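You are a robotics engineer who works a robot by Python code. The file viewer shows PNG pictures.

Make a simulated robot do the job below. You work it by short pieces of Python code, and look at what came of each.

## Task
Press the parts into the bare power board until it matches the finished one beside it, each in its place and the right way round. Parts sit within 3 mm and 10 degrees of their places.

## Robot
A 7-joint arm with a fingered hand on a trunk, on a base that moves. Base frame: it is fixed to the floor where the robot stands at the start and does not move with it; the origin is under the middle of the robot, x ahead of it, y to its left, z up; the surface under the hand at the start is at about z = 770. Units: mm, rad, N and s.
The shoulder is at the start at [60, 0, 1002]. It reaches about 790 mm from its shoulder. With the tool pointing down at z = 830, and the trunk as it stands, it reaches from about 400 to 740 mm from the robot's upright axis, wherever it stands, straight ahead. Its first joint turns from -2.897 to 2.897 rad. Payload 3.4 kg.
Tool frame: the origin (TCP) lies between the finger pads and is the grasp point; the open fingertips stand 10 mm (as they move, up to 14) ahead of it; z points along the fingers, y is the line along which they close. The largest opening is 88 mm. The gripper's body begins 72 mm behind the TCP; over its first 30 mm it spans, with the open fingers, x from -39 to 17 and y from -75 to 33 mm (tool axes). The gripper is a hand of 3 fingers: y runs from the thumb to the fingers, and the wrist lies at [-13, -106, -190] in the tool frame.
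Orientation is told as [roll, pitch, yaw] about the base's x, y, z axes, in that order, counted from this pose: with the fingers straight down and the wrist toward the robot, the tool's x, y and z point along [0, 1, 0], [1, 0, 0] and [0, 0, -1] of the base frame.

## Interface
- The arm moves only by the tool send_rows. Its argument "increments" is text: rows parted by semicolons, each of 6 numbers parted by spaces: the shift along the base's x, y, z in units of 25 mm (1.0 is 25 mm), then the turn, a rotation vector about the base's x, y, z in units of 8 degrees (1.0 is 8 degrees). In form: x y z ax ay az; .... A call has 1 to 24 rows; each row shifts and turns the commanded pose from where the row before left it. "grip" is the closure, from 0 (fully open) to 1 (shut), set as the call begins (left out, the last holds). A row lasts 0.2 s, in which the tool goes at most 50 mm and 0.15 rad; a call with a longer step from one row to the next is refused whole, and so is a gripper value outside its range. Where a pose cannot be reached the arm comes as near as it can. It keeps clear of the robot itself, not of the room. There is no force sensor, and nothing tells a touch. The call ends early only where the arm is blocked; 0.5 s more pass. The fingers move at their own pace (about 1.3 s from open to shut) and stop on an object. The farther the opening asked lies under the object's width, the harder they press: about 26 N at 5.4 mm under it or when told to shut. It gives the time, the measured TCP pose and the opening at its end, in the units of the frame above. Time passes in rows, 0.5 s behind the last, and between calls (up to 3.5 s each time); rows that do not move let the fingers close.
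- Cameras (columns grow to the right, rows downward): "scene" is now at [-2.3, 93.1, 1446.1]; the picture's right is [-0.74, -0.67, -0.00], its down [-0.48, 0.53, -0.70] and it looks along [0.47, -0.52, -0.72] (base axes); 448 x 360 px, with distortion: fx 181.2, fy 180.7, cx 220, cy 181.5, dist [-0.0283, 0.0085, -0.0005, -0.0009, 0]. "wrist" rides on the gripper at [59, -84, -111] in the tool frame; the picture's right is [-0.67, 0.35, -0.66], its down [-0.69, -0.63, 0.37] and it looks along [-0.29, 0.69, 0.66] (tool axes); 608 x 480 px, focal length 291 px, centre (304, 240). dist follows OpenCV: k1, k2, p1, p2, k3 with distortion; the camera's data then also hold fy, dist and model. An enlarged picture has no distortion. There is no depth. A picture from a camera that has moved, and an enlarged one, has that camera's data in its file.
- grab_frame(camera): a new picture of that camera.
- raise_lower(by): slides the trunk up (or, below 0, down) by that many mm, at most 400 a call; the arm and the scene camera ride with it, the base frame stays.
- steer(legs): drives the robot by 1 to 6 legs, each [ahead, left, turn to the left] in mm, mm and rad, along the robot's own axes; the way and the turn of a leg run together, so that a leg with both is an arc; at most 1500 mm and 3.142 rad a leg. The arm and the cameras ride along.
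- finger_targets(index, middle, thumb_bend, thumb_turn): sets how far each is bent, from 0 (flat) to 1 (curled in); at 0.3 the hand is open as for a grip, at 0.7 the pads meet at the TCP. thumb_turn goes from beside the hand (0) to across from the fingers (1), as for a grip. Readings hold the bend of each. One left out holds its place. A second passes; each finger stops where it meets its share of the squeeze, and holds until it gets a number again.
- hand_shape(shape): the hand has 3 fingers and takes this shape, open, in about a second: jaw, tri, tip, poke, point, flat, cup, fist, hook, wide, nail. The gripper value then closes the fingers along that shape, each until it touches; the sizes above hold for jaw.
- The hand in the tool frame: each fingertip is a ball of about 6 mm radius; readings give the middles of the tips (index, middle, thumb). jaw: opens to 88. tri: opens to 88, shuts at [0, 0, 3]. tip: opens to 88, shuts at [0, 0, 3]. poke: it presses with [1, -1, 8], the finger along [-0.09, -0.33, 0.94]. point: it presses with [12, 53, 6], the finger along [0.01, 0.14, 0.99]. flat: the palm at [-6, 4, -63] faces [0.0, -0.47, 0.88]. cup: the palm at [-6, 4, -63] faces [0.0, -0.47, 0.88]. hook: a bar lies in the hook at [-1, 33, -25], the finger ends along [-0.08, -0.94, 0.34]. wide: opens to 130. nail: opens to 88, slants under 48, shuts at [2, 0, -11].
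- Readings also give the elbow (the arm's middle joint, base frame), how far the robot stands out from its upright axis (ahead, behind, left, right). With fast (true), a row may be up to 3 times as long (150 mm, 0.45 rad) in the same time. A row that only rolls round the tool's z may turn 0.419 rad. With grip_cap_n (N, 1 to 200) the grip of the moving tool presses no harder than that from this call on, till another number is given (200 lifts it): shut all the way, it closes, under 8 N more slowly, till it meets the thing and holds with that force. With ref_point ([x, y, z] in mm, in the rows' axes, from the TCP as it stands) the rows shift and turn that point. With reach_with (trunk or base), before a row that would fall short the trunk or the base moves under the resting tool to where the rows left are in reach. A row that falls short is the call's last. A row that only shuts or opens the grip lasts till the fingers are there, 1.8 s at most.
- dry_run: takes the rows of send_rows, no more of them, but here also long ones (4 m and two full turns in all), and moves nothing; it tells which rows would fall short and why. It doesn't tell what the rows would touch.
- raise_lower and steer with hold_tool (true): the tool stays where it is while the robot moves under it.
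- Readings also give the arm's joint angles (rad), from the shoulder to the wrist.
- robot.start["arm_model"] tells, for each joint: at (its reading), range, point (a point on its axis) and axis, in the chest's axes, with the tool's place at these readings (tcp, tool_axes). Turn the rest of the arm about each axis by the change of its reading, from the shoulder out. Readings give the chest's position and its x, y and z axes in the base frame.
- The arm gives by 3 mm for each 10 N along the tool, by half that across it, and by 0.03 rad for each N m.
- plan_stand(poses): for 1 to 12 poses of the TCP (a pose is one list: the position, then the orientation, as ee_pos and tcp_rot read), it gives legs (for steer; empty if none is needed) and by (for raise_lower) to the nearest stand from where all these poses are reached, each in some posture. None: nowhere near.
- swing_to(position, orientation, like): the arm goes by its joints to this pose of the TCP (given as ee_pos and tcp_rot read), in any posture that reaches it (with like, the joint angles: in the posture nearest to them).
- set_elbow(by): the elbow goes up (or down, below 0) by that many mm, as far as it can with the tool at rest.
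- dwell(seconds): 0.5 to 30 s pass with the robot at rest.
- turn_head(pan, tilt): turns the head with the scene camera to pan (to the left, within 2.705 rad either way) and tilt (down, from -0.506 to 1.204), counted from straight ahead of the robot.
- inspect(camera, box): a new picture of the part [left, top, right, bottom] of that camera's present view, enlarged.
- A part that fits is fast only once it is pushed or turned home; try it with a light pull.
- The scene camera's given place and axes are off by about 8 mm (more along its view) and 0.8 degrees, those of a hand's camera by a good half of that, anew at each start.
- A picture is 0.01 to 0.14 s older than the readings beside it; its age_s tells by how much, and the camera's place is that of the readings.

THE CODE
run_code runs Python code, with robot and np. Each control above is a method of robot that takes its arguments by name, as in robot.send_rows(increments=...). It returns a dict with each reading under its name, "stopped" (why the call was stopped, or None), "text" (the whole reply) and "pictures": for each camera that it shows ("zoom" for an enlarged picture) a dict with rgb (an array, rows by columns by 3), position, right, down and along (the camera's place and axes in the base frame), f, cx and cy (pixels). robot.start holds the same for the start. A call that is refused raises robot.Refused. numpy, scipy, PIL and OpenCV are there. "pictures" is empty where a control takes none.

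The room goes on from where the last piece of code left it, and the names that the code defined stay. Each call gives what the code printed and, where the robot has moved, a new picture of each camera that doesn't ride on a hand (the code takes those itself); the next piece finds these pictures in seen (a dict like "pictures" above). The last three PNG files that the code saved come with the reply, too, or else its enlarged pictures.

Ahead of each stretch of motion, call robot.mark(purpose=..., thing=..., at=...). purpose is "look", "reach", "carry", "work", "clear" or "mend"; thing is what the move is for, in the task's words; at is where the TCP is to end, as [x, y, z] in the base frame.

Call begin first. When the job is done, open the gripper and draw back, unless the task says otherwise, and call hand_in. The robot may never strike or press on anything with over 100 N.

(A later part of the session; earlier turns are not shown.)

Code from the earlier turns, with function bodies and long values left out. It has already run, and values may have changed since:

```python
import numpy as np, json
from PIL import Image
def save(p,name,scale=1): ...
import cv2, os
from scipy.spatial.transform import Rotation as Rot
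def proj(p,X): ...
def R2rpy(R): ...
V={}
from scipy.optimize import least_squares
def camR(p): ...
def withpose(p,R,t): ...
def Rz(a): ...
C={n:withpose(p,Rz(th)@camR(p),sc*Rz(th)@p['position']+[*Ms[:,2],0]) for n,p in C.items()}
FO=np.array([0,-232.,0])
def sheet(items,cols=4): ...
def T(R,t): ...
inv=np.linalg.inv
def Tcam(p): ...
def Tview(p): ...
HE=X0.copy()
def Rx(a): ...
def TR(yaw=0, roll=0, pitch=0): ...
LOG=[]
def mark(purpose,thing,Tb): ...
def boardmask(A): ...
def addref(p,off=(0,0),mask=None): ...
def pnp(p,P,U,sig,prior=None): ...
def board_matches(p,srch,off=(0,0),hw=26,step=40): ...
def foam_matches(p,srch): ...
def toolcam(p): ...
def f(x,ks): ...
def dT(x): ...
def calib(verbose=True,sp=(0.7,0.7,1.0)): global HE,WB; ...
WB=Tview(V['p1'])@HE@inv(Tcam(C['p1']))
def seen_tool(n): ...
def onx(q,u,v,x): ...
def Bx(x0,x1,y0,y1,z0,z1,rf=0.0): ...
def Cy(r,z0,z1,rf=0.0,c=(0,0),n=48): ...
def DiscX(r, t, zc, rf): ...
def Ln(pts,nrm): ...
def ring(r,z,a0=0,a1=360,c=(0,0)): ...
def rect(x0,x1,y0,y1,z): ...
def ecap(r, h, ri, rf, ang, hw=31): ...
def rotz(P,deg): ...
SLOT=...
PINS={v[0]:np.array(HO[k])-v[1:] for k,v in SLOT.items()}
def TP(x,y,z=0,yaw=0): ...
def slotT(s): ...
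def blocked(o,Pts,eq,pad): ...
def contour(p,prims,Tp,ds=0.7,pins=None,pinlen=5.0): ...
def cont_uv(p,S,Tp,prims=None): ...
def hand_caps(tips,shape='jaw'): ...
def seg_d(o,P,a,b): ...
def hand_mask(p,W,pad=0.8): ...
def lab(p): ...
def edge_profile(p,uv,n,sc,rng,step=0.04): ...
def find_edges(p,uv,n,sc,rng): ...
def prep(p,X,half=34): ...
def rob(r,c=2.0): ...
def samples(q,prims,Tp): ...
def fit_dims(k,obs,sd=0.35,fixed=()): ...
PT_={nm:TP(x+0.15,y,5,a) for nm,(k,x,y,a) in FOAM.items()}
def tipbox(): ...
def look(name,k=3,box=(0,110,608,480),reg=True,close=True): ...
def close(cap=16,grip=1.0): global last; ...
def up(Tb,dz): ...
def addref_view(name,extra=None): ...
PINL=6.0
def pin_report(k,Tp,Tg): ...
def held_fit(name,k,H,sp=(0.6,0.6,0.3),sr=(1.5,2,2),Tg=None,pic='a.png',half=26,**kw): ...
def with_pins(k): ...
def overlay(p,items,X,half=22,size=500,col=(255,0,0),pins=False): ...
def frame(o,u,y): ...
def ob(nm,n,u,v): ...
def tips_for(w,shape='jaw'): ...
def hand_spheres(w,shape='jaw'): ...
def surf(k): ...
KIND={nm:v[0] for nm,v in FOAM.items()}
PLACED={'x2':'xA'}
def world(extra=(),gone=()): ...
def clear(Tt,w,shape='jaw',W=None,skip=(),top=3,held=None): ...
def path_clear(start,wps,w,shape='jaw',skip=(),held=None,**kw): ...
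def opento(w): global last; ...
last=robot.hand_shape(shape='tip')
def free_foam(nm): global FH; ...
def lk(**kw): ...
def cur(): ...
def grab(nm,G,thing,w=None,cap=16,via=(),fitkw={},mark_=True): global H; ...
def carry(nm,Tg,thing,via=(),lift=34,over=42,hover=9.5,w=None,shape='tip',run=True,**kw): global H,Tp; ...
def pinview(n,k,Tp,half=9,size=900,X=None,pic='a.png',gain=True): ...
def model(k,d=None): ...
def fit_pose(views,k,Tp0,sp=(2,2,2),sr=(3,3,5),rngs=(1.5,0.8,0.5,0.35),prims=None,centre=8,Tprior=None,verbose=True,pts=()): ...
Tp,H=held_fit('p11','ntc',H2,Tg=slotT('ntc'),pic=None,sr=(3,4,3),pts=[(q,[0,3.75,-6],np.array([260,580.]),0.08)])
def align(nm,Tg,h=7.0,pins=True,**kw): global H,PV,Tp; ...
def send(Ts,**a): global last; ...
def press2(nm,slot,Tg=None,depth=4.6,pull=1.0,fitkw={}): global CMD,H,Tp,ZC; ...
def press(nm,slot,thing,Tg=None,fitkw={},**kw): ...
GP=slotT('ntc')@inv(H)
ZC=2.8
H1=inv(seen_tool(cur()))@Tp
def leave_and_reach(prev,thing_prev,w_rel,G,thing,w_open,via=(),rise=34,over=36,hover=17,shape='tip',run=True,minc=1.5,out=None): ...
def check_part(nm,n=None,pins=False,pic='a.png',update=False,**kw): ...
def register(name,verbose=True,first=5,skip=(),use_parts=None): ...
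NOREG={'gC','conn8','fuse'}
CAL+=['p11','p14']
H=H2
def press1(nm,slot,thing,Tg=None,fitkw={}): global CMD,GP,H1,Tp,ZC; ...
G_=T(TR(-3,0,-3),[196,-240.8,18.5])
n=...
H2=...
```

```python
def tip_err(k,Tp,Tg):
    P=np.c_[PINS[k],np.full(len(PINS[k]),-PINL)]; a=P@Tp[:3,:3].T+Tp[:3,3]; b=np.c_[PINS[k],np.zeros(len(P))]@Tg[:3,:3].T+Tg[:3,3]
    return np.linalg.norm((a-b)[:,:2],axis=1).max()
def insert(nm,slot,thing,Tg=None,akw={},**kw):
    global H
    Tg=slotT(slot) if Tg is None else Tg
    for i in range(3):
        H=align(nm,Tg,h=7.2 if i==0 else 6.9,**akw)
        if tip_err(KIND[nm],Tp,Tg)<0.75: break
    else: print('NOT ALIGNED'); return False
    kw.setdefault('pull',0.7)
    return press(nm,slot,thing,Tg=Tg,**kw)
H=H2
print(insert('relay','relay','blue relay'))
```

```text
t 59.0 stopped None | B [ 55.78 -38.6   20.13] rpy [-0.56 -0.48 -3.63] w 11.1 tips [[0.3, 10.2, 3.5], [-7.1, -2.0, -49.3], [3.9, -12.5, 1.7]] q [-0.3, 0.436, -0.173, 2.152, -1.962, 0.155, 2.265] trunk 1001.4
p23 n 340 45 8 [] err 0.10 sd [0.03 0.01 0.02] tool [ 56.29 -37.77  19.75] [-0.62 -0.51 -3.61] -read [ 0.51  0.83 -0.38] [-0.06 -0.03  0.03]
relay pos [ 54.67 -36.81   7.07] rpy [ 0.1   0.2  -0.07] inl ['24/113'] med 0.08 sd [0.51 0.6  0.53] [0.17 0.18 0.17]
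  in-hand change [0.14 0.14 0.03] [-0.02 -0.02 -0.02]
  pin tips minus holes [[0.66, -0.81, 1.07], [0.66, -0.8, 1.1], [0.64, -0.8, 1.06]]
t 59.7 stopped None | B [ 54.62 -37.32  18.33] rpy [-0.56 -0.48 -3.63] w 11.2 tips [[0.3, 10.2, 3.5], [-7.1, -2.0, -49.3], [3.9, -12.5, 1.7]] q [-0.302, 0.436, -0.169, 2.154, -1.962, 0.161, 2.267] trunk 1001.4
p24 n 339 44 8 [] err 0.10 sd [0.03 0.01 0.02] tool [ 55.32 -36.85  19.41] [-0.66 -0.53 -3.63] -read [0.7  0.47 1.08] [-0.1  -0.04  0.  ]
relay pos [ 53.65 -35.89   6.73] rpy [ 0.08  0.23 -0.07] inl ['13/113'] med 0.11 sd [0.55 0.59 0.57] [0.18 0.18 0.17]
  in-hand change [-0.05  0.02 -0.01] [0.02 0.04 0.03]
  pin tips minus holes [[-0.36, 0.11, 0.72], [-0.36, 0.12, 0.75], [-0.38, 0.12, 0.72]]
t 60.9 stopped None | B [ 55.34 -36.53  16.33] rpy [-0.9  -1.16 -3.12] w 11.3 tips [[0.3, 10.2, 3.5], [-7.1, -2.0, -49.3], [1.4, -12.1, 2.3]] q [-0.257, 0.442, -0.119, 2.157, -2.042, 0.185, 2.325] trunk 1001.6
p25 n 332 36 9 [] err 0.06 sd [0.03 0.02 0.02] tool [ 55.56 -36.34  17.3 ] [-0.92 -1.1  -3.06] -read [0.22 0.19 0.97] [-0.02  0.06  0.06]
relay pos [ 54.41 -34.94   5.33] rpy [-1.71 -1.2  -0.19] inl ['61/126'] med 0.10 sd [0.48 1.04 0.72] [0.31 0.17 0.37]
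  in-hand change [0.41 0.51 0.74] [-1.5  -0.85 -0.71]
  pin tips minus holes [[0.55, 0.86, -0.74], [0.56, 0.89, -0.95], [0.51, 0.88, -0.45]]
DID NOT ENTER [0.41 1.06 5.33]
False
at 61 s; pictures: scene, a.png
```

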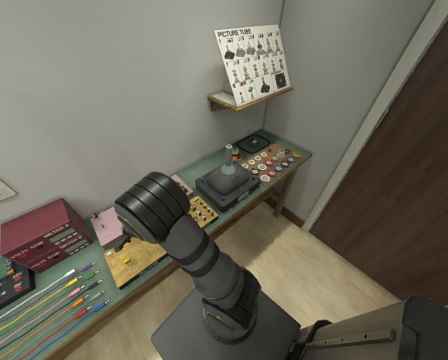

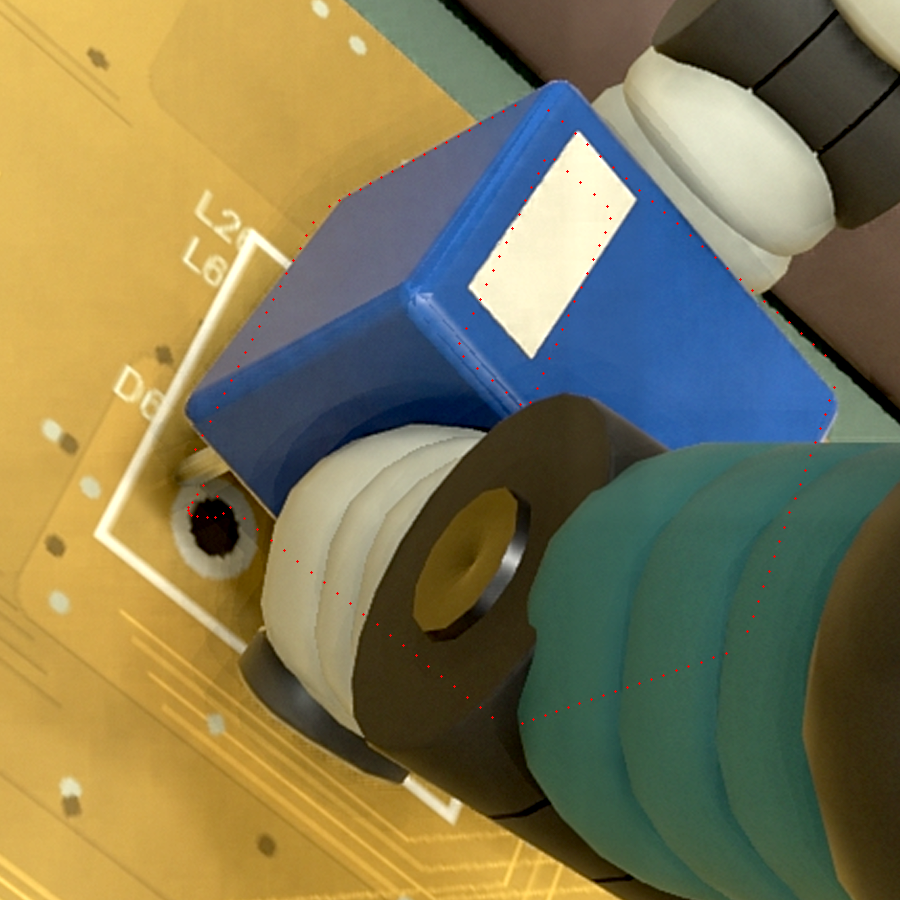

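```python
def wide_fit(n,k,H0,tries=((0,0,0),(0,0,8),(0,0,-8),(8,0,0),(-8,0,0),(0,8,0),(0,-8,0)),sp=(2,2,1.0),sr=(8,8,10),pins=False,verbose=True):
    S_=seen_tool(n); best=None; prims=with_pins(k) if pins else model(k); q=prep(C[n+'z'],(S_@H0@[0,0,8,1])[:3])
    for r in tries:
        Cn=T(np.eye(3),[0,0,10]); T0=S_@H0@Cn@dT(np.r_[np.radians(r),0,0,0])@inv(Cn)
        Tq=fit_pose([C[n+'z']],k,T0,Tprior=S_@H0,sp=sp,sr=sr,rngs=(2.5,1.6,1.0,0.6,0.35),prims=prims,verbose=False)
        sc_=inlier(q,prims,Tq)
        if best is None or sc_>best[0]: best=(sc_,Tq)
        if sc_>0.93: break
    Tq=best[1]; d=inv(H0)@inv(S_)@Tq
    if verbose: print(n,'inl %.2f'%best[0],'pos',Tq[:3,3],'rpy',Rot.from_matrix(Tq[:3,:3]).as_euler('xyz',degrees=True),'change',d[:3,3],Rot.from_matrix(d[:3,:3]).as_rotvec(degrees=True))
    return Tq,inv(S_)@Tq
def inlier(q,prims,Tq):
    S=samples(q,prims,Tq); uv,sc=cont_uv(q,S,Tq); e,ok,w=find_edges(q,uv,S[:,7:9],sc,0.35); d=np.abs(((uv-e)*S[:,7:9]).sum(1)/sc)
    return float((ok&(d<0.18)).mean())
H22=inv(seen_tool('p22'))@fit_pose([C['p22z']],'relay',seen_tool('p22')@H,sp=(0.6,0.6,0.3),sr=(3,4,3))
it=[]
for n in('p22','p23','p24','p25'):
    Tq,Hq=wide_fit(n,'relay',H22); it.append((overlay(C[n+'z'],[('relay',Tq)],(seen_tool(n)@[0,0,0,1])[:3],half=26,size=600),n))
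Image.fromarray(sheet(it,2)).save('a.png')
```

```text
relay pos [ 52.15 -34.47   9.91] rpy [0.08 0.22 0.47] inl ['125/128'] med 0.03 sd [0.27 0.5  0.4 ] [0.18 0.11 0.21]
p22 inl 0.98 pos [ 52.13 -34.46   9.93] rpy [0.08 0.22 0.46] change [-0.02  0.01  0.02] [-0.01  0.01 -0.01]
p23 inl 0.97 pos [ 54.92 -34.75   6.94] rpy [  1.9    2.28 -13.1 ] change [ 0.43  2.19 -0.14] [  2.06   1.82 -13.09]
p24 inl 0.98 pos [ 54.06 -33.72   6.52] rpy [  2.14   1.99 -14.29] change [ 0.52  2.31 -0.22] [  2.33   1.49 -14.25]
p25 inl 0.95 pos [ 54.31 -34.28   5.36] rpy [ -0.3    2.44 -10.02] change [0.44 1.32 0.77] [  0.11   2.83 -10.5 ]
at 61 s; pictures: a.png
```

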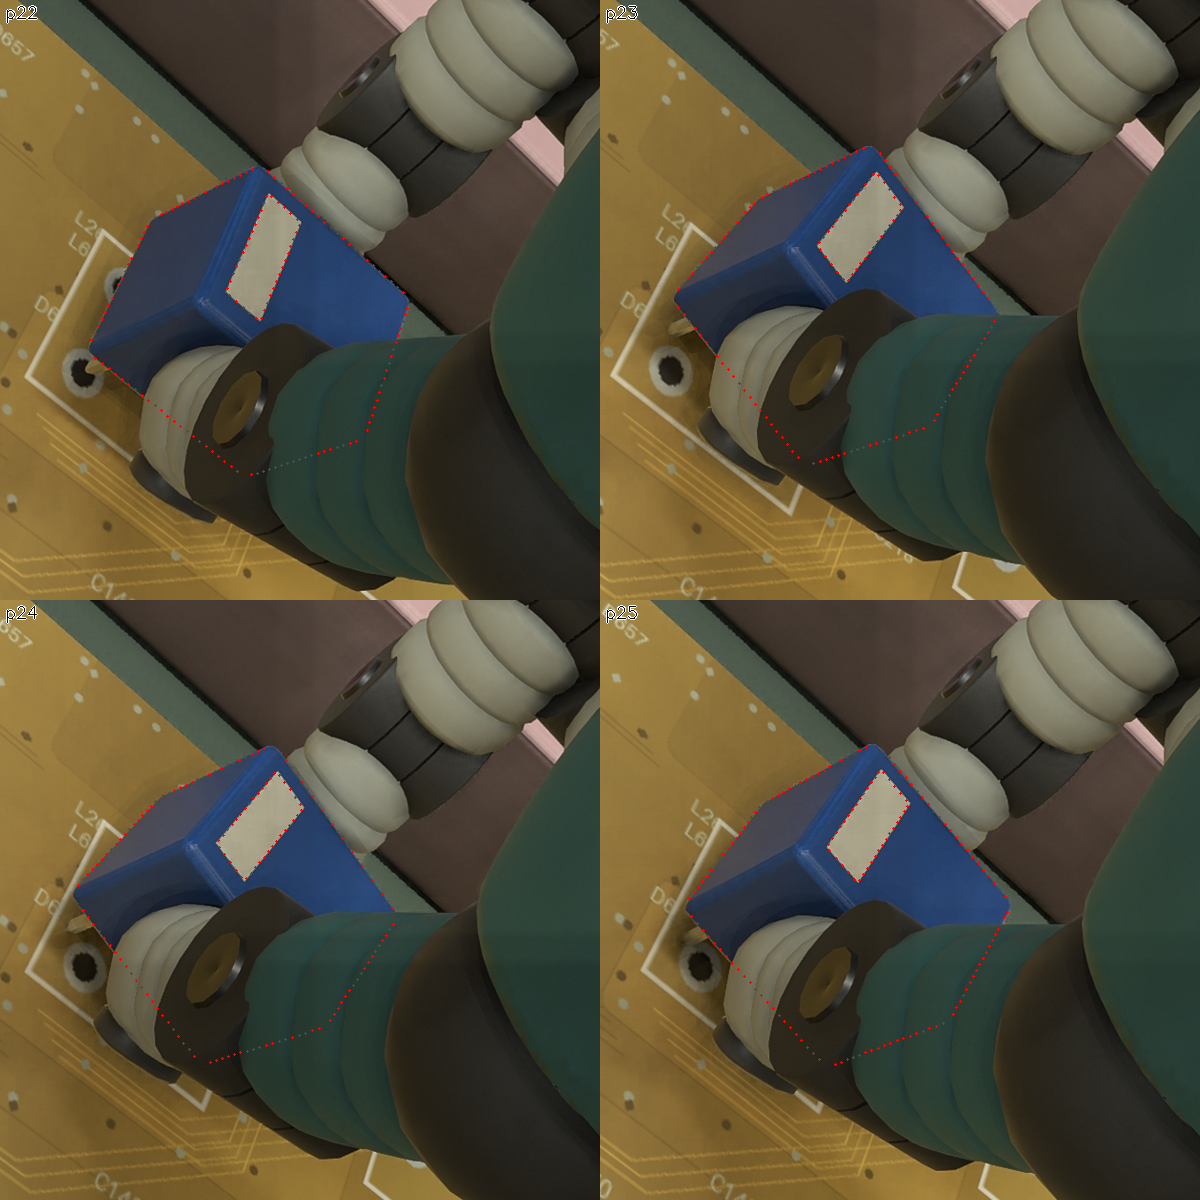

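```python
G=up(CMD,7.0); mark('mend','blue relay',G)
send([CMD,up(CMD,3.5),G,G,G],grip=1.0,grip_cap_n=11); print(last['bend'])
n=lk(); Tp,H=wide_fit(n,'relay',Hq); pin_report('relay',Tp,slotT('relay'))
save(overlay(C[n+'z'],[('relay',Tp)],(seen_tool(n)@[0,0,0,1])[:3],half=26,size=800),'a.png')
for l in LOG[-14:]: print(l['clock'],l['bend'],l['fingertips'])
```

```text
t 62.2 stopped None | B [ 56.65 -36.59  22.93] rpy [-1.02 -0.99 -3.12] w 11.3 tips [[0.3, 10.2, 3.5], [-7.1, -2.0, -49.3], [-1.1, -12.6, 2.2]] q [-0.293, 0.429, -0.159, 2.157, -1.974, 0.168, 2.265] trunk 1001.4
[0.66, 1.0, 0.63, 1.0]
p26 n 343 40 8 [] err 0.10 sd [0.03 0.01 0.02] tool [ 55.74 -36.62  21.43] [-0.99 -0.95 -3.12] -read [-0.91 -0.03 -1.5 ] [ 0.03  0.04 -0.  ]
p26 inl 0.99 pos [ 53.75 -36.91   8.81] rpy [-1.13  0.96  4.96] change [-0.26 -2.43 -0.72] [-1.2  -1.81 15.02]
  pin tips minus holes [[-0.88, -0.63, 2.61], [-0.84, -1.49, 2.78], [0.27, -1.01, 2.95]]
30.4 [0.7, 1.0, 0.68, 1.0] [[1.7, 5.5, 2.8], [-7.1, -1.6, -48.6], [-0.4, -6.9, 2.8]]
35.9 [0.6, 0.93, 0.6, 1.0] [[-0.3, 17.7, 3.0], [-6.7, -4.0, -40.0], [-0.4, -16.9, 1.7]]
36.9 [0.6, 0.93, 0.6, 1.0] [[-0.3, 17.7, 3.0], [-6.7, -4.0, -40.0], [-0.4, -16.9, 1.7]]
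42.8 [0.68, 1.0, 0.66, 1.0] [[1.2, 8.9, 3.2], [-6.8, -2.0, -49.7], [0.4, -8.9, 2.1]]
44.4 [0.68, 1.0, 0.66, 1.0] [[1.2, 8.9, 3.2], [-6.8, -2.0, -49.7], [0.4, -8.9, 2.1]]
46.2 [0.68, 1.0, 0.66, 1.0] [[1.2, 8.9, 3.2], [-6.8, -2.0, -49.7], [0.1, -9.2, 2.2]]
49.0 [0.59, 0.93, 0.59, 1.0] [[0.2, 17.4, 3.8], [-8.4, -2.9, -39.9], [0.3, -19.1, 1.8]]
51.7 [0.57, 0.93, 0.58, 1.0] [[1.2, 18.9, 2.2], [-8.4, -2.9, -39.9], [0.2, -19.7, 2.8]]
53.2 [0.57, 0.93, 0.58, 1.0] [[1.2, 18.9, 2.2], [-8.4, -2.9, -39.9], [0.2, -19.7, 2.8]]
57.7 [0.67, 1.0, 0.63, 1.0] [[0.5, 10.0, 2.4], [-7.1, -2.0, -49.3], [-0.3, -12.6, 2.0]]
59.0 [0.66, 1.0, 0.63, 0.99] [[0.3, 10.2, 3.5], [-7.1, -2.0, -49.3], [3.9, -12.5, 1.7]]
59.7 [0.66, 1.0, 0.63, 0.99] [[0.3, 10.2, 3.5], [-7.1, -2.0, -49.3], [3.9, -12.5, 1.7]]
60.9 [0.66, 1.0, 0.63, 1.0] [[0.3, 10.2, 3.5], [-7.1, -2.0, -49.3], [1.4, -12.1, 2.3]]
62.2 [0.66, 1.0, 0.63, 1.0] [[0.3, 10.2, 3.5], [-7.1, -2.0, -49.3], [-1.1, -12.6, 2.2]]
at 62 s; pictures: scene, a.png
```

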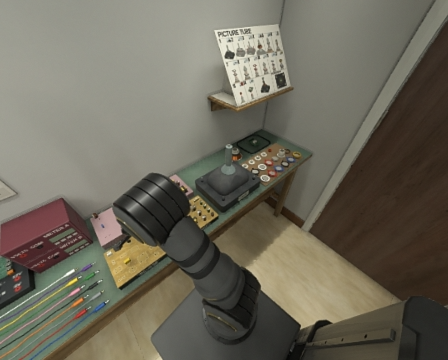

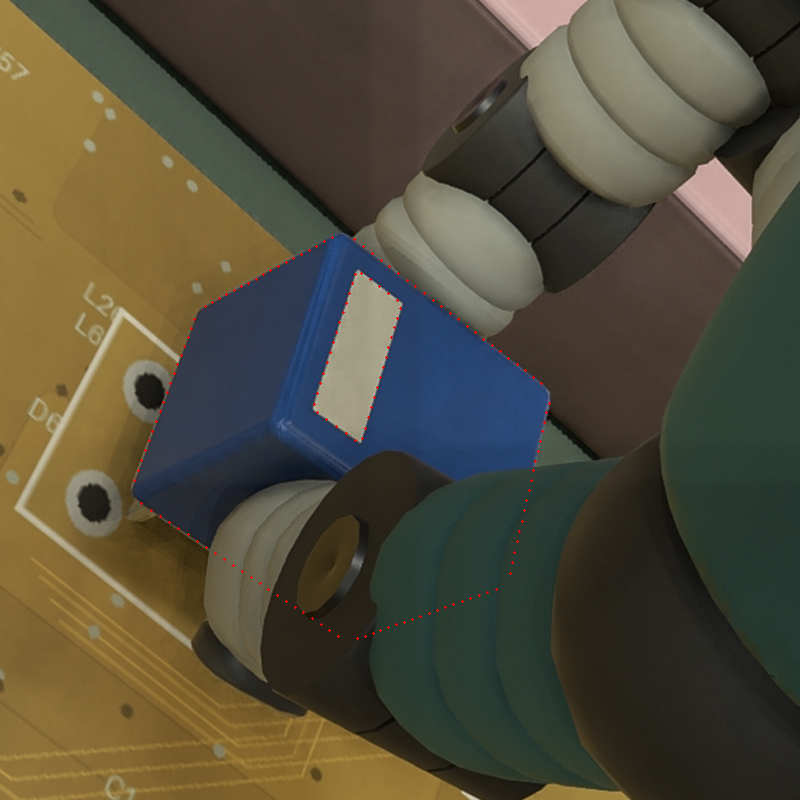

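```python
INL={}
def held_fit(name,k,H,sp=(0.6,0.6,0.3),sr=(1.5,2,2),Tg=None,pic='a.png',half=26,**kw):
    global QUAL
    S_=seen_tool(name); Tp=fit_pose([C[name+'z']],k,S_@H,sp=sp,sr=sr,**kw); prims=kw.get('prims') or model(k)
    q=prep(C[name+'z'],(Tp@[0,0,8,1])[:3]); QUAL=inlier(q,prims,Tp); ref=INL.get(k,0.85)
    if QUAL<0.88*ref:
        T2,_=wide_fit(name,k,H,sp=(2,2,max(1.0,sp[2])),pins='prims' in kw); Q2=inlier(q,prims,T2)
        if Q2>QUAL+0.08: Tp,QUAL=T2,Q2; print('  took the wide fit')
    H2=inv(S_)@Tp; d=inv(H)@H2; print('  quality %.2f'%QUAL,'in-hand change',d[:3,3],Rot.from_matrix(d[:3,:3]).as_rotvec(degrees=True))
    QUAL/=ref
    if Tg is not None: pin_report(k,Tp,Tg)
    if pic:
        q=overlay(C[name+'z'],[(k,Tp)],(Tp@[0,0,5,1])[:3],half=half,size=800)
        for pn in PINS[k]:
            u,v=proj(q,(Tp@[*pn,-PINL,1])[:3]); cv2.circle(q['rgb'],(int(u),int(v)),3,(0,255,255),-1)
        save(q,pic)
    return Tp,H2
def insert(nm,slot,thing,Tg=None,akw={},**kw):
    global H
    Tg=slotT(slot) if Tg is None else Tg; k=KIND[nm]
    n=cur(); INL[k]=min(0.95,inlier(prep(C[n+'z'],(seen_tool(n)@H@[0,0,8,1])[:3]),akw.get('prims') or model(k),seen_tool(n)@H)); print('ref quality',INL[k])
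    for i in range(3):
        Ho=H; H=align(nm,Tg,h=7.3 if i==0 else 7.0,**akw); d=inv(Ho)@H
        if QUAL<0.8: print('POOR FIT'); return False
        if tip_err(k,Tp,Tg)<0.7 and np.linalg.norm(Rot.from_matrix(d[:3,:3]).as_rotvec(degrees=True))<3: break
    else: print('NOT ALIGNED'); return False
    kw.setdefault('pull',0.7)
    return press(nm,slot,thing,Tg=Tg,**kw)
mark('carry','blue relay',slotT('relay')@inv(H))
print(insert('relay','relay','blue relay',depth=5.5))
```

```text
ref quality 0.95
t 63.3 stopped None | B [ 54.18 -36.06  19.43] rpy [ 0.08 -1.91 -8.16] w 11.4 tips [[1.0, 10.4, 3.5], [-7.1, -2.0, -49.3], [-0.8, -12.6, 2.3]] q [-0.304, 0.435, -0.145, 2.166, -1.916, 0.229, 2.307] trunk 1001.4
p27 n 332 46 5 [] err 0.10 sd [0.03 0.01 0.02] tool [ 55.09 -36.58  19.95] [ 0.14 -1.89 -8.18] -read [ 0.91 -0.52  0.52] [ 0.07  0.01 -0.02]
relay pos [ 53.54 -36.     7.21] rpy [ 0.19 -0.27 -1.78] inl ['127/129'] med 0.05 sd [0.27 0.4  0.38] [0.13 0.09 0.15]
  quality 0.98 in-hand change [ 0.22  0.48 -0.09] [ 0.33 -0.15 -1.71]
  pin tips minus holes [[-0.24, -0.14, 1.25], [-0.24, 0.17, 1.2], [-0.64, 0.02, 1.18]]
t 64.4 stopped None | B [ 56.06 -36.65  15.83] rpy [ 0.36 -1.62 -6.44] w 12.5 tips [[1.0, 10.4, 3.5], [-7.1, -2.0, -49.3], [-0.5, -13.6, 2.5]] q [-0.253, 0.447, -0.105, 2.162, -2.023, 0.218, 2.372] trunk 1001.5
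p28 n 326 41 5 [] err 0.06 sd [0.03 0.02 0.02] tool [ 56.1  -36.8   16.05] [ 0.29 -1.68 -6.43] -read [ 0.04 -0.15  0.22] [-0.08 -0.05  0.01]
relay pos [ 54.36 -36.16   3.89] rpy [0.39 0.77 0.1 ] inl ['125/127'] med 0.03 sd [0.28 0.5  0.41] [0.23 0.15 0.25]
  quality 0.98 in-hand change [-0.13  0.08  0.58] [0.02 0.85 0.11]
  pin tips minus holes [[0.27, -0.11, -2.14], [0.27, -0.13, -2.0], [0.29, -0.12, -2.16]]
t 66.3 stopped None | B [ 54.85 -37.49  11.33] rpy [ 0.3  -1.62 -6.44] w 12.5 tips [[1.0, 10.4, 3.5], [-7.1, -2.0, -49.3], [-0.5, -13.6, 2.5]] q [-0.237, 0.454, -0.087, 2.162, -2.046, 0.229, 2.391] trunk 1001.3
p29 n 319 37 4 [] err 0.06 sd [0.03 0.02 0.02] tool [ 55.81 -36.63  12.46] [ 0.24 -1.62 -6.43] -read [0.97 0.86 1.13] [-0.06  0.    0.01]
relay pos [ 53.99 -35.95  -0.1 ] rpy [0.24 0.23 0.08] inl ['126/128'] med 0.02 sd [0.27 0.49 0.41] [0.21 0.14 0.25]
  quality 0.98 in-hand change [-0.07  0.04 -0.4 ] [-0.1  -0.6  -0.01]
  pin tips minus holes [[-0.04, 0.08, -6.1], [-0.04, 0.07, -6.06], [-0.03, 0.08, -6.13]]
SEAT [-0.01  0.05 -0.1 ] [0.24 0.23 0.08] hand below command 0.99
True
at 66 s; pictures: scene, a.png
```

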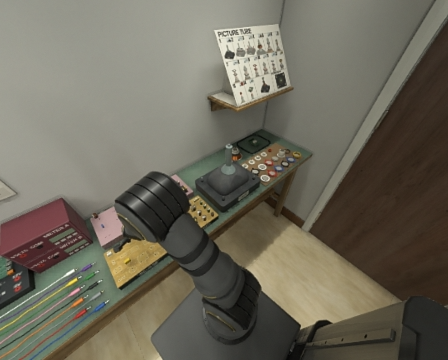

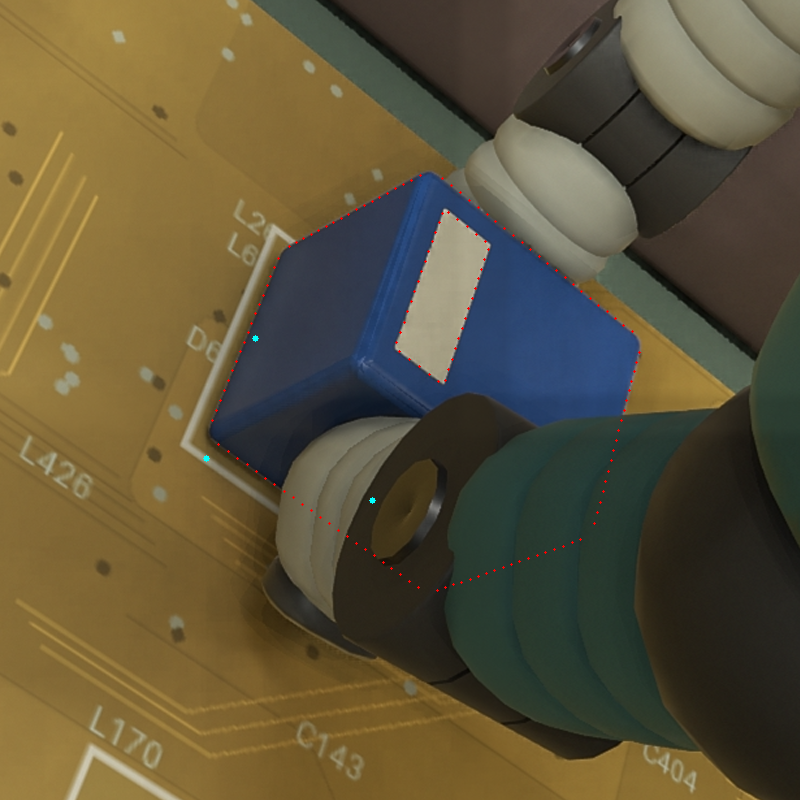

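```python
PT_['relay']=slotT('relay')
PC=np.array([0.4,-1.6,2.6])  # middle of the pinch in the tool frame
def at_pinch(R,P): return T(R,np.array(P,float)-R@PC)
def lying_grasp(Tp,hg,alpha,side,dz=0.0,axis=None,pitch=0,yaw=0):
    u=Tp[:3,2].copy(); c=(Tp@[0,0,hg,1])[:3]+[0,0,dz]; u[2]=0; u/=np.linalg.norm(u); Z=np.array([0,0,1.]); a=np.radians(alpha)
    z=-np.cos(a)*Z-np.sin(a)*u; x=(np.sin(a)*Z-np.cos(a)*u)*(1 if side=='up' else -1); y=np.cross(z,x)
    R=np.c_[x,y,z]@Rx(np.radians(pitch))@Rz(np.radians(yaw)); return at_pinch(R,c)
SH=(inv(WB)@[-39,-179.3,1001,1])[:3]
def wristd(Tt): w=(Tt@[-12.7,-105.9,-189.8,1])[:3]; return int(np.linalg.norm(w-SH))
def yawof(Tt): y=Tt[:3,1]; return int(round(np.degrees(np.arctan2(y[1],y[0]))))
def study(nm,slot,hg,wpart,gone,extra,alphas=(35,45,55),dz=0,syms=(0,180),Tp0=None):
    Tp0=PT_[nm] if Tp0 is None else Tp0
    W=world(extra=extra,gone=gone)
    for side in('up','down'):
        for al in alphas:
            G=lying_grasp(Tp0,hg,al,side,dz); print(nm,side,al,'pick yaw',yawof(G),'reach',wristd(G),clear(G,wpart+10,'tip',W,skip=(nm,),top=3))
            for sy in syms:
                P=slotT(slot)@TP(0,0,0,sy)@inv(Tp0)@G; print('      place',sy,'yaw',yawof(P),'reach',wristd(P),clear(P,wpart+7,'tip',W,skip=(nm,),top=3))
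study('drum','drum',9,14,['gA'],['g3'])
study('xB','x1',10,20,['gA','choke','fuse','bridge','gB','drum'],['g3','g2','drum','fuse','choke','bridge'],dz=1.8)
study('fuse','fuse',7,10,['gA','choke','bridge','drum','gB'],['g3','g2','drum','choke','bridge'],dz=1.8)
```

```text
drum up 35 pick yaw -76 reach 420 [(-0.3, 'foam', 'tdist'), (18.6, 'big', 'imid'), (34.7, 'bench', 'tdist')]
      place 0 yaw -62 reach 456 [(2.3, 'board', 'tdist'), (3.7, 'S_g3', 'imid'), (3.9, 'xA', 'cam')]
      place 180 yaw 118 reach 278 [(2.3, 'board', 'tdist'), (8.5, 'F_bridge', 'tprox'), (10.6, 'S_g3', 'tdist')]
drum up 45 pick yaw -76 reach 401 [(-0.3, 'foam', 'tdist'), (19.7, 'big', 'imid'), (31.4, 'relay', 'adapter')]
      place 0 yaw -62 reach 429 [(2.3, 'board', 'tdist'), (5.2, 'S_g3', 'imid'), (17.3, 'xA', 'cam')]
      place 180 yaw 118 reach 284 [(2.3, 'board', 'tdist'), (10.1, 'F_bridge', 'tprox'), (10.5, 'S_g3', 'tdist')]
drum up 55 pick yaw -76 reach 389 [(-0.4, 'foam', 'tdist'), (16.7, 'relay', 'adapter'), (20.6, 'big', 'imid')]
      place 0 yaw -62 reach 399 [(2.2, 'board', 'tdist'), (7.2, 'S_g3', 'imid'), (18.0, 'fin', 'imid')]
      place 180 yaw 118 reach 296 [(2.2, 'board', 'tdist'), (10.5, 'S_g3', 'tdist'), (12.2, 'F_bridge', 'tprox')]
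drum down 35 pick yaw 104 reach 473 [(0.2, 'foam', 'tdist'), (19.5, 'big', 'tprox'), (35.2, 'bench', 'tdist')]
      place 0 yaw 118 reach 522 [(0.4, 'S_g3', 'tprox'), (1.7, 'board', 'tdist'), (18.0, 'conn8', 'tdist')]
      place 180 yaw -62 reach 178 [(1.7, 'board', 'tdist'), (8.6, 'F_bridge', 'imid'), (9.8, 'fin', 'mcurl')]
drum down 45 pick yaw 104 reach 451 [(0.2, 'foam', 'tdist'), (21.1, 'big', 'tprox'), (22.3, 'F_fuse', 'cam')]
      place 0 yaw 118 reach 499 [(1.7, 'board', 'tdist'), (2.2, 'S_g3', 'tprox'), (18.0, 'conn8', 'tdist')]
      place 180 yaw -62 reach 177 [(1.7, 'board', 'tdist'), (10.4, 'F_bridge', 'imid'), (12.2, 'S_g3', 'itip')]
drum down 55 pick yaw 104 reach 435 [(0.1, 'F_fuse', 'cam'), (0.3, 'foam', 'tdist'), (10.1, 'fin', 'cam')]
      place 0 yaw 118 reach 474 [(1.8, 'board', 'tdist'), (4.4, 'S_g3', 'tprox'), (18.1, 'conn8', 'tdist')]
      place 180 yaw -62 reach 188 [(1.8, 'board', 'tdist'), (11.9, 'F_bridge', 'mcurl'), (12.3, 'S_g3', 'itip')]
xB up 35 pick yaw -143 reach 625 [(-5.0, 'wall', 'cam'), (-2.7, 'bA', 'imid'), (-0.4, 'foam', 'tdist')]
      place 0 yaw -90 reach 624 [(-56.1, 'meters', 'wrist'), (3.3, 'board', 'tdist'), (6.3, 'ntc', 'iprox')]
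      place 180 yaw 90 reach 272 [(0.8, 'S_choke', 'iprox'), (3.3, 'board', 'tdist'), (11.0, 'xA', 'tprox')]
xB up 45 pick yaw -143 reach 614 [(-3.2, 'bA', 'imid'), (-0.5, 'foam', 'tdist'), (8.2, 'wall', 'cam')]
      place 0 yaw -90 reach 600 [(-29.1, 'meters', 'wrist'), (3.3, 'board', 'tdist'), (11.5, 'conn2', 'tprox')]
      place 180 yaw 90 reach 285 [(3.3, 'board', 'tdist'), (6.8, 'S_choke', 'iprox'), (14.1, 'xA', 'tprox')]
xB up 55 pick yaw -143 reach 608 [(-2.7, 'bA', 'imid'), (-0.5, 'foam', 'tdist'), (15.3, 'big', 'flange')]
      place 0 yaw -90 reach 574 [(3.2, 'board', 'tdist'), (4.5, 'meters', 'wrist'), (14.9, 'conn2', 'tprox')]
      place 180 yaw 90 reach 306 [(3.2, 'board', 'tdist'), (11.7, 'S_choke', 'imid'), (17.0, 'xA', 'tprox')]
xB down 35 pick yaw 37 reach 492 [(-3.3, 'bA', 'tprox'), (0.1, 'foam', 'tdist'), (32.8, 'trafo', 'thenar')]
      place 0 yaw 90 reach 579 [(-1.7, 'conn2', 'mcurl'), (2.0, 'S_fuse', 'mcurl'), (2.7, 'board', 'tdist')]
      place 180 yaw -90 reach 383 [(-5.7, 'xA', 'mcurl'), (0.7, 'S_choke', 'tMCP'), (2.7, 'board', 'tdist')]
xB down 45 pick yaw 37 reach 473 [(-3.4, 'bA', 'tprox'), (0.1, 'foam', 'tdist'), (29.1, 'trafo', 'thenar')]
      place 0 yaw 90 reach 555 [(2.7, 'board', 'tdist'), (4.1, 'conn2', 'mcurl'), (5.9, 'S_fuse', 'mcurl')]
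      place 180 yaw -90 reach 387 [(-1.8, 'xA', 'mcurl'), (2.7, 'board', 'tdist'), (6.4, 'S_choke', 'tprox')]
xB down 55 pick yaw 37 reach 460 [(-3.1, 'bA', 'tprox'), (0.2, 'foam', 'tdist'), (12.4, 'fin', 'cam')]
      place 0 yaw 90 reach 528 [(2.8, 'board', 'tdist'), (10.0, 'S_fuse', 'mcurl'), (10.2, 'conn2', 'mcurl')]
      place 180 yaw -90 reach 398 [(2.8, 'board', 'tdist'), (2.8, 'xA', 'mcurl'), (10.7, 'S_choke', 'tprox')]
fuse up 35 pick yaw -101 reach 512 [(-0.4, 'foam', 'tdist'), (3.8, 'big', 'tMCP'), (14.4, 'hsB', 'tprox')]
      place 0 yaw -12 reach 516 [(0.3, 'board', 'tdist'), (10.3, 'conn2', 'tprox'), (16.1, 'foam', 'iprox')]
      place 180 yaw 168 reach 512 [(-5.5, 'foam', 'cam'), (0.3, 'board', 'tdist'), (11.5, 'ntc', 'tprox')]
fuse up 45 pick yaw -101 reach 493 [(-1.9, 'big', 'tMCP'), (-0.5, 'foam', 'tdist'), (15.8, 'hsB', 'tprox')]
      place 0 yaw -12 reach 493 [(0.2, 'board', 'tdist'), (12.7, 'conn2', 'tprox'), (19.4, 'foam', 'imid')]
      place 180 yaw 168 reach 512 [(0.2, 'board', 'tdist'), (14.4, 'ntc', 'tprox'), (16.7, 'foam', 'cam')]
fuse up 55 pick yaw -101 reach 481 [(-6.2, 'big', 'thenar'), (-0.5, 'foam', 'tdist'), (17.1, 'hsB', 'tprox')]
      place 0 yaw -12 reach 469 [(0.2, 'board', 'tdist'), (15.0, 'conn2', 'tprox'), (20.8, 'foam', 'imid')]
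      place 180 yaw 168 reach 516 [(0.2, 'board', 'tdist'), (17.1, 'ntc', 'tprox'), (24.3, 'conn2', 'itip')]
fuse down 35 pick yaw 79 reach 502 [(0.0, 'foam', 'tdist'), (6.0, 'big', 'iprox'), (13.6, 'hsB', 'imid')]
      place 0 yaw 168 reach 666 [(-76.6, 'meters', 'wrist'), (-7.0, 'conn2', 'mcurl'), (-0.4, 'board', 'tdist')]
      place 180 yaw -12 reach 323 [(-6.4, 'ntc', 'mcurl'), (-0.4, 'board', 'tdist'), (8.3, 'relay', 'palm')]
fuse down 45 pick yaw 79 reach 478 [(0.1, 'foam', 'tdist'), (1.4, 'big', 'iprox'), (14.4, 'hsB', 'imid')]
      place 0 yaw 168 reach 649 [(-68.5, 'meters', 'wrist'), (-2.7, 'conn2', 'mcurl'), (-0.4, 'board', 'tdist')]
      place 180 yaw -12 reach 318 [(-2.9, 'ntc', 'mcurl'), (-0.4, 'board', 'tdist'), (20.8, 'relay', 'palm')]
fuse down 55 pick yaw 79 reach 460 [(-1.0, 'big', 'iprox'), (0.1, 'foam', 'tdist'), (10.7, 'F_ntc', 'cam')]
      place 0 yaw 168 reach 631 [(-44.2, 'meters', 'wrist'), (-0.3, 'board', 'tdist'), (2.0, 'conn2', 'mcurl')]
      place 180 yaw -12 reach 320 [(-0.3, 'board', 'tdist'), (1.3, 'ntc', 'mcurl'), (23.9, 'conn2', 'tdist')]
at 66 s; pictures: none, as the robot has not moved
```

```python
def stand_grasp(nm,yaw,hg,roll=0,pre=3,off=(0,0)):
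    Tq=PT_[nm]; return at_pinch(TR(yaw-pre*0.6,roll,-pre),(Tq@[off[0],off[1],hg,1])[:3])
def study2(nm,slot,yaw,hg,wpart,gone,extra,roll=0,off=(0,0)):
    W=world(extra=extra,gone=gone); G=stand_grasp(nm,yaw,hg,roll,off=off); P=slotT(slot)@inv(PT_[nm])@G
    print(nm,slot,'pick',yaw,wristd(G),clear(G,wpart+10,'tip',W,skip=(nm,),top=2),'| place',yawof(P),wristd(P),clear(P,wpart+7,'tip',W,skip=(nm,),top=3))
for y in(0,45,90): study2('gA','g2',y,15,12.4,[],[])
study2('trafo','trafo',0,21,33,['gA','drum'],['g2','drum'])
study2('trafo','trafo',0,21,33,['gA','drum'],['g2','drum','b2','big'])
for y in(-90,-45,0,45,90): study2('gB','g3',y,15,12.4,['gA','drum','trafo'],['g2','drum','trafo'])
for y in(-90,-45,0,45): study2('bA','b2',y,19.5,16,['gA','drum','trafo','gB'],['g2','g3','drum','trafo'])
for y in(0,45): study2('big','big',y,26,22,['gA','drum','trafo','gB','bA'],['g2','g3','drum','trafo','b2'])
for y,r in((-90,15),(-90,25),(90,-25)): study2('bridge','bridge',y,11,5,['gA','drum','trafo','gB','bA','big','choke'],['g2','g3','drum','trafo','b2','big','choke'],roll=r)
ex=['g2','g3','drum','trafo','b2','big','choke','bridge','fuse']; gn=['gA','drum','trafo','gB','bA','big','choke','bridge','fuse']
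study('xB','x1',10,20,gn,ex,dz=1.8,alphas=(45,55),syms=(180,))
for y,r in((90,-12),(-90,10)): study2('mov','mov',y,9.5,5.4,gn+['xB'],ex+['x1'],roll=r)
al=[s for s in SLOT if s not in('hs1','hs2') and s not in PLACED]
study2('hsA','hs1',0,23,12,gn+['xB','mov'],al,off=(4.6,0)); study2('hsB','hs2',0,23,12,gn+['xB','mov','hsA'],al+['hs1'],off=(4.6,0))
```

```text
gA g2 pick 0 405 [(4.4, 'drum', 'itip'), (7.2, 'foam', 'tdist')] | place -92 391 [(7.2, 'board', 'tdist'), (17.9, 'F_choke', 'imid'), (20.4, 'fin', 'itip')]
gA g2 pick 45 440 [(7.2, 'foam', 'tdist'), (17.1, 'drum', 'itip')] | place -47 304 [(7.2, 'board', 'tdist'), (24.1, 'fin', 'itip'), (30.8, 'F_mov', 'imid')]
gA g2 pick 90 525 [(7.2, 'foam', 'tdist'), (8.8, 'drum', 'tdist')] | place -2 257 [(7.2, 'board', 'tdist'), (33.4, 'conn8', 'tdist'), (34.1, 'fin', 'tdist')]
trafo trafo pick 0 440 [(11.5, 'bA', 'idist'), (12.6, 'foam', 'tdist')] | place -92 408 [(12.7, 'board', 'tdist'), (13.9, 'xA', 'tIP'), (42.7, 'bench', 'tdist')]
trafo trafo pick 0 440 [(11.5, 'bA', 'idist'), (12.6, 'foam', 'tdist')] | place -92 408 [(3.7, 'S_big', 'tprox'), (11.3, 'S_b2', 'idist'), (12.7, 'board', 'tdist')]
gB g3 pick -90 505 [(7.2, 'foam', 'tdist'), (42.2, 'bench', 'tdist')] | place 88 358 [(7.2, 'board', 'tdist'), (16.6, 'S_g2', 'mcurl'), (16.7, 'S_drum', 'tdist')]
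gB g3 pick -45 428 [(7.2, 'foam', 'tdist'), (41.4, 'bA', 'imid')] | place 133 430 [(5.9, 'S_g2', 'tIP'), (7.2, 'S_drum', 'idist'), (7.2, 'board', 'tdist')]
gB g3 pick 0 418 [(7.2, 'foam', 'tdist'), (41.0, 'fin', 'tIP')] | place 178 458 [(-5.1, 'S_g2', 'tIP'), (-3.6, 'S_drum', 'idist'), (7.2, 'board', 'tdist')]
gB g3 pick 45 484 [(7.2, 'foam', 'tdist'), (39.5, 'choke', 'imid')] | place -137 434 [(5.3, 'S_drum', 'itip'), (5.5, 'S_g2', 'tIP'), (7.2, 'board', 'tdist')]
gB g3 pick 90 571 [(7.2, 'foam', 'tdist'), (42.2, 'bench', 'tdist')] | place -92 366 [(7.2, 'board', 'tdist'), (16.8, 'S_drum', 'tdist'), (18.3, 'S_g2', 'tdist')]
bA b2 pick -90 563 [(11.6, 'foam', 'tdist'), (25.9, 'xB', 'tdist')] | place 88 331 [(7.9, 'S_trafo', 'imid'), (8.0, 'S_drum', 'tIP'), (11.6, 'board', 'tdist')]
bA b2 pick -45 492 [(11.6, 'foam', 'tdist'), (26.5, 'xB', 'itip')] | place 133 407 [(11.6, 'board', 'tdist'), (11.8, 'S_g3', 'tIP'), (18.6, 'S_trafo', 'mcurl')]
bA b2 pick 0 490 [(11.6, 'foam', 'tdist'), (14.1, 'xB', 'itip')] | place 178 443 [(11.6, 'board', 'tdist'), (20.5, 'S_trafo', 'tIP'), (26.1, 'S_g3', 'tIP')]
bA b2 pick 45 560 [(11.6, 'foam', 'tdist'), (13.6, 'xB', 'itip')] | place -137 428 [(3.0, 'S_trafo', 'tprox'), (11.6, 'board', 'tdist'), (15.9, 'S_drum', 'idist')]
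big big pick 0 454 [(12.3, 'hsB', 'imid'), (17.9, 'foam', 'tdist')] | place -92 424 [(8.5, 'S_trafo', 'idist'), (18.0, 'board', 'tdist'), (27.4, 'xA', 'tdist')]
big big pick 45 500 [(17.9, 'foam', 'tdist'), (20.2, 'hsB', 'imid')] | place -47 340 [(6.5, 'S_trafo', 'idist'), (16.9, 'xA', 'itip'), (18.0, 'board', 'tdist')]
bridge bridge pick -90 571 [(3.3, 'foam', 'tdist'), (5.4, 'fuse', 'tdist')] | place 177 512 [(2.1, 'S_choke', 'tprox'), (3.3, 'board', 'tdist'), (24.3, 'S_big', 'tdist')]
bridge bridge pick -90 543 [(3.2, 'foam', 'tdist'), (5.5, 'fuse', 'tdist')] | place 177 531 [(1.3, 'S_choke', 'tprox'), (3.3, 'board', 'tdist'), (24.2, 'S_big', 'tdist')]
bridge bridge pick 90 578 [(3.6, 'foam', 'tdist'), (8.4, 'fuse', 'itip')] | place -1 353 [(1.2, 'S_choke', 'imid'), (3.7, 'board', 'tdist'), (24.8, 'S_big', 'mcurl')]
xB up 45 pick yaw -143 reach 614 [(-0.5, 'foam', 'tdist'), (8.2, 'wall', 'cam'), (34.5, 'bench', 'tdist')]
      place 180 yaw 90 reach 285 [(3.3, 'board', 'tdist'), (6.8, 'S_choke', 'iprox'), (8.2, 'S_trafo', 'thenar')]
xB up 55 pick yaw -143 reach 608 [(-0.5, 'foam', 'tdist'), (20.5, 'hsB', 'flange'), (20.7, 'wall', 'cam')]
      place 180 yaw 90 reach 306 [(3.2, 'board', 'tdist'), (11.7, 'S_choke', 'imid'), (16.7, 'S_trafo', 'thenar')]
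xB down 45 pick yaw 37 reach 473 [(0.1, 'foam', 'tdist'), (30.7, 'F_relay', 'cam'), (33.4, 'F_ntc', 'cam')]
      place 180 yaw -90 reach 387 [(-1.8, 'xA', 'mcurl'), (2.7, 'board', 'tdist'), (4.4, 'S_trafo', 'mcurl')]
xB down 55 pick yaw 37 reach 460 [(0.2, 'foam', 'tdist'), (12.4, 'fin', 'cam'), (16.7, 'F_ntc', 'cam')]
      place 180 yaw -90 reach 398 [(2.8, 'board', 'tdist'), (2.8, 'xA', 'mcurl'), (10.7, 'S_choke', 'tprox')]
mov mov pick 90 546 [(1.9, 'foam', 'tdist'), (21.9, 'meters', 'iprox')] | place 89 379 [(0.9, 'S_x1', 'tIP'), (2.0, 'board', 'tdist'), (19.6, 'xA', 'tprox')]
mov mov pick -90 614 [(-27.6, 'meters', 'cam'), (1.8, 'foam', 'tdist')] | place -92 484 [(-0.1, 'S_x1', 'imid'), (1.9, 'board', 'tdist'), (13.0, 'S_choke', 'mcurl')]
hsA hs1 pick 0 518 [(15.2, 'foam', 'tdist'), (19.2, 'wall', 'iprox')] | place -2 307 [(14.2, 'ntc', 'idist'), (14.6, 'S_trafo', 'tprox'), (15.2, 'board', 'tdist')]
hsB hs2 pick 0 505 [(15.2, 'foam', 'tdist'), (28.4, 'wall', 'iprox')] | place 178 516 [(5.3, 'S_b1', 'imid'), (7.8, 'relay', 'tdist'), (15.2, 'board', 'tdist')]
at 66 s; pictures: none, as the robot has not moved
```

```python
G_=stand_grasp('gA',20,14.5)
n=leave_and_reach('relay','blue relay',26,G_,'green capacitor on the foam',24,hover=15,rise=30,over=30)
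if n:
    check_part('gA',pic='c.png'); NOREG.add('gA')
    grab('gA',G_,'green capacitor on the foam',cap=11,fitkw=dict(sr=(2,2,6)))
```

```text
release [(25.7, 'foam', 'imid'), (32.3, 'bench', 'tdist'), (36.9, 'ntc', 'tdist')] path [(8.0, 'gA', 'tdist'), (12.5, 'board', 'tdist'), (18.8, 'drum', 'itip'), (21.6, 'foam', 'tdist')] every row is in reach
t 67.8 stopped None | B [ 55.95 -36.56  12.83] rpy [ 0.36 -1.62 -6.44] w 26.1 tips [[0.1, 18.6, 4.2], [-7.4, -3.4, -40.1], [0.7, -18.9, 2.9]] q [-0.241, 0.454, -0.089, 2.162, -2.04, 0.229, 2.388] trunk 1001.4
t 69.9 stopped None | B [141.66 -53.25  37.45] rpy [ 0.3  -2.83 18.14] w 26.1 tips [[0.1, 18.6, 4.2], [-7.0, -3.8, -39.8], [0.7, -18.9, 2.9]] q [0.136, 0.607, 0.091, 1.792, -2.077, -0.148, 1.85] trunk 1001.0
p30 n 36 0 17 [] err 0.28 sd [0.06 0.05 0.05] tool [142.21 -53.44  37.34] [ 0.26 -2.82 18.15] -read [ 0.55 -0.2  -0.11] [-0.04 -0.    0.01]
g pos [140.23 -54.06   4.99] rpy [-0.3  -0.05 90.16] inl ['75/82'] med 0.04 sd [0.58 0.41 1.42] [0.08 0.25 0.27]
t 71.0 stopped None | B [140.38 -54.39  22.55] rpy [-0.05 -3.   18.19] w 26.1 tips [[0.1, 18.6, 4.2], [-7.0, -3.8, -39.8], [0.7, -18.9, 2.9]] q [0.241, 0.651, 0.22, 1.799, -2.03, -0.072, 1.74] trunk 1001.0
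t 72.7 stopped None | B [141.4  -55.39  23.35] rpy [-0.16 -3.   18.19] w 6.0 tips [[5.6, 7.0, 3.9], [-6.7, -3.9, -45.4], [-1.2, -10.1, 1.9]] q [0.239, 0.653, 0.218, 1.796, -2.03, -0.072, 1.742] trunk 1001.0
p31 n 34 0 16 [] err 0.30 sd [0.04 0.04 0.04] tool [142.   -54.13  22.04] [-0.17 -3.04 18.09] -read [ 0.6   1.26 -1.31] [ 0.01 -0.04 -0.11]
g pos [140.55 -53.95   5.09] rpy [ 1.74  1.16 90.3 ] inl ['74/86'] med 0.05 sd [0.76 0.46 4.95] [0.08 0.23 0.18]
  part in tool [ 0.67 -2.22 16.86] u [ 0.01  0.09 -1.  ] y [ 0.31 -0.95 -0.08]
at 73 s; pictures: scene, c.png, b.png
```

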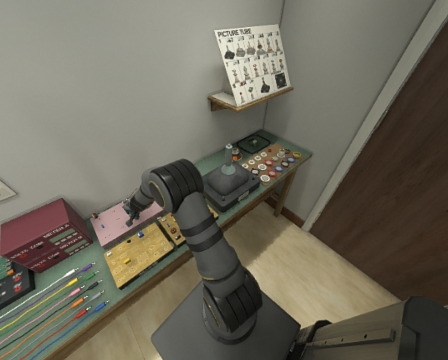

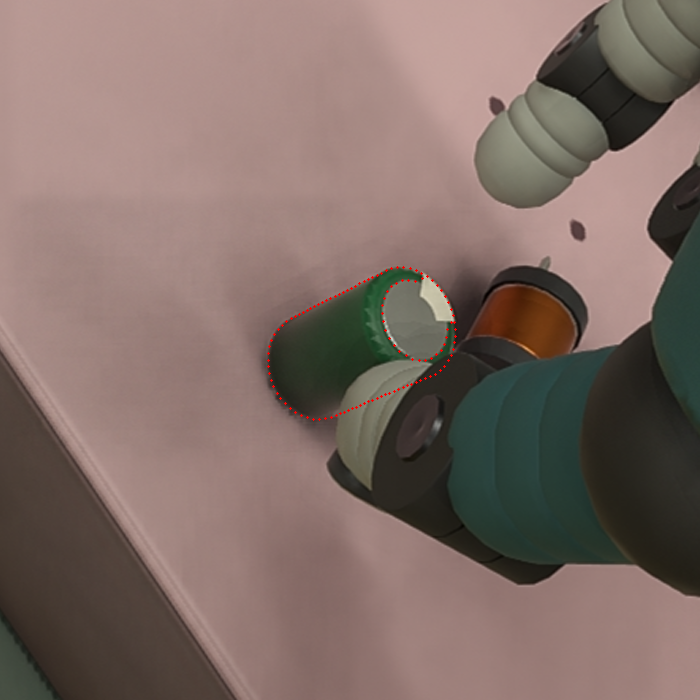

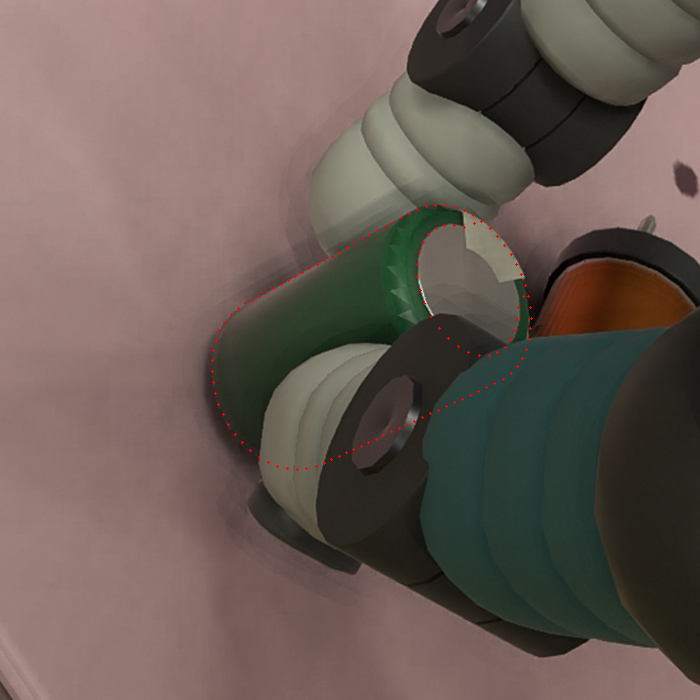

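```python
S_=seen_tool(cur()); mark('carry','green capacitor',slotT('g2')@inv(H))
send([S_,S_,up(S_,1.5),up(S_,3),up(S_,3)],grip=1.0,grip_cap_n=8); print(last['bend'])
n=lk(); Tp,H2=held_fit(n,'g',H,sp=(1.5,1.5,0.5),sr=(4,4,8))
```

```text
t 73.7 stopped None | B [141.52 -54.67  25.35] rpy [-0.16 -3.   18.19] w 6.2 tips [[0.1, 8.4, 4.2], [-7.0, -2.9, -48.4], [2.4, -11.8, 1.9]] q [0.22, 0.642, 0.195, 1.798, -2.03, -0.084, 1.754] trunk 1001.0
[0.65, 0.99, 0.66, 1.0]
p32 n 34 0 16 [] err 0.30 sd [0.05 0.04 0.04] tool [141.96 -53.62  24.93] [-0.18 -3.06 18.1 ] -read [ 0.44  1.05 -0.42] [ 0.   -0.06 -0.09]
g pos [140.34 -54.14   8.01] rpy [ 0.4   3.25 81.73] inl ['67/78'] med 0.06 sd [1.13 0.72 2.31] [0.11 0.54 0.45]
  quality 0.82 in-hand change [-0.7   0.18  0.01] [-0.99  1.92 -8.62]
at 74 s; pictures: scene, a.png
```

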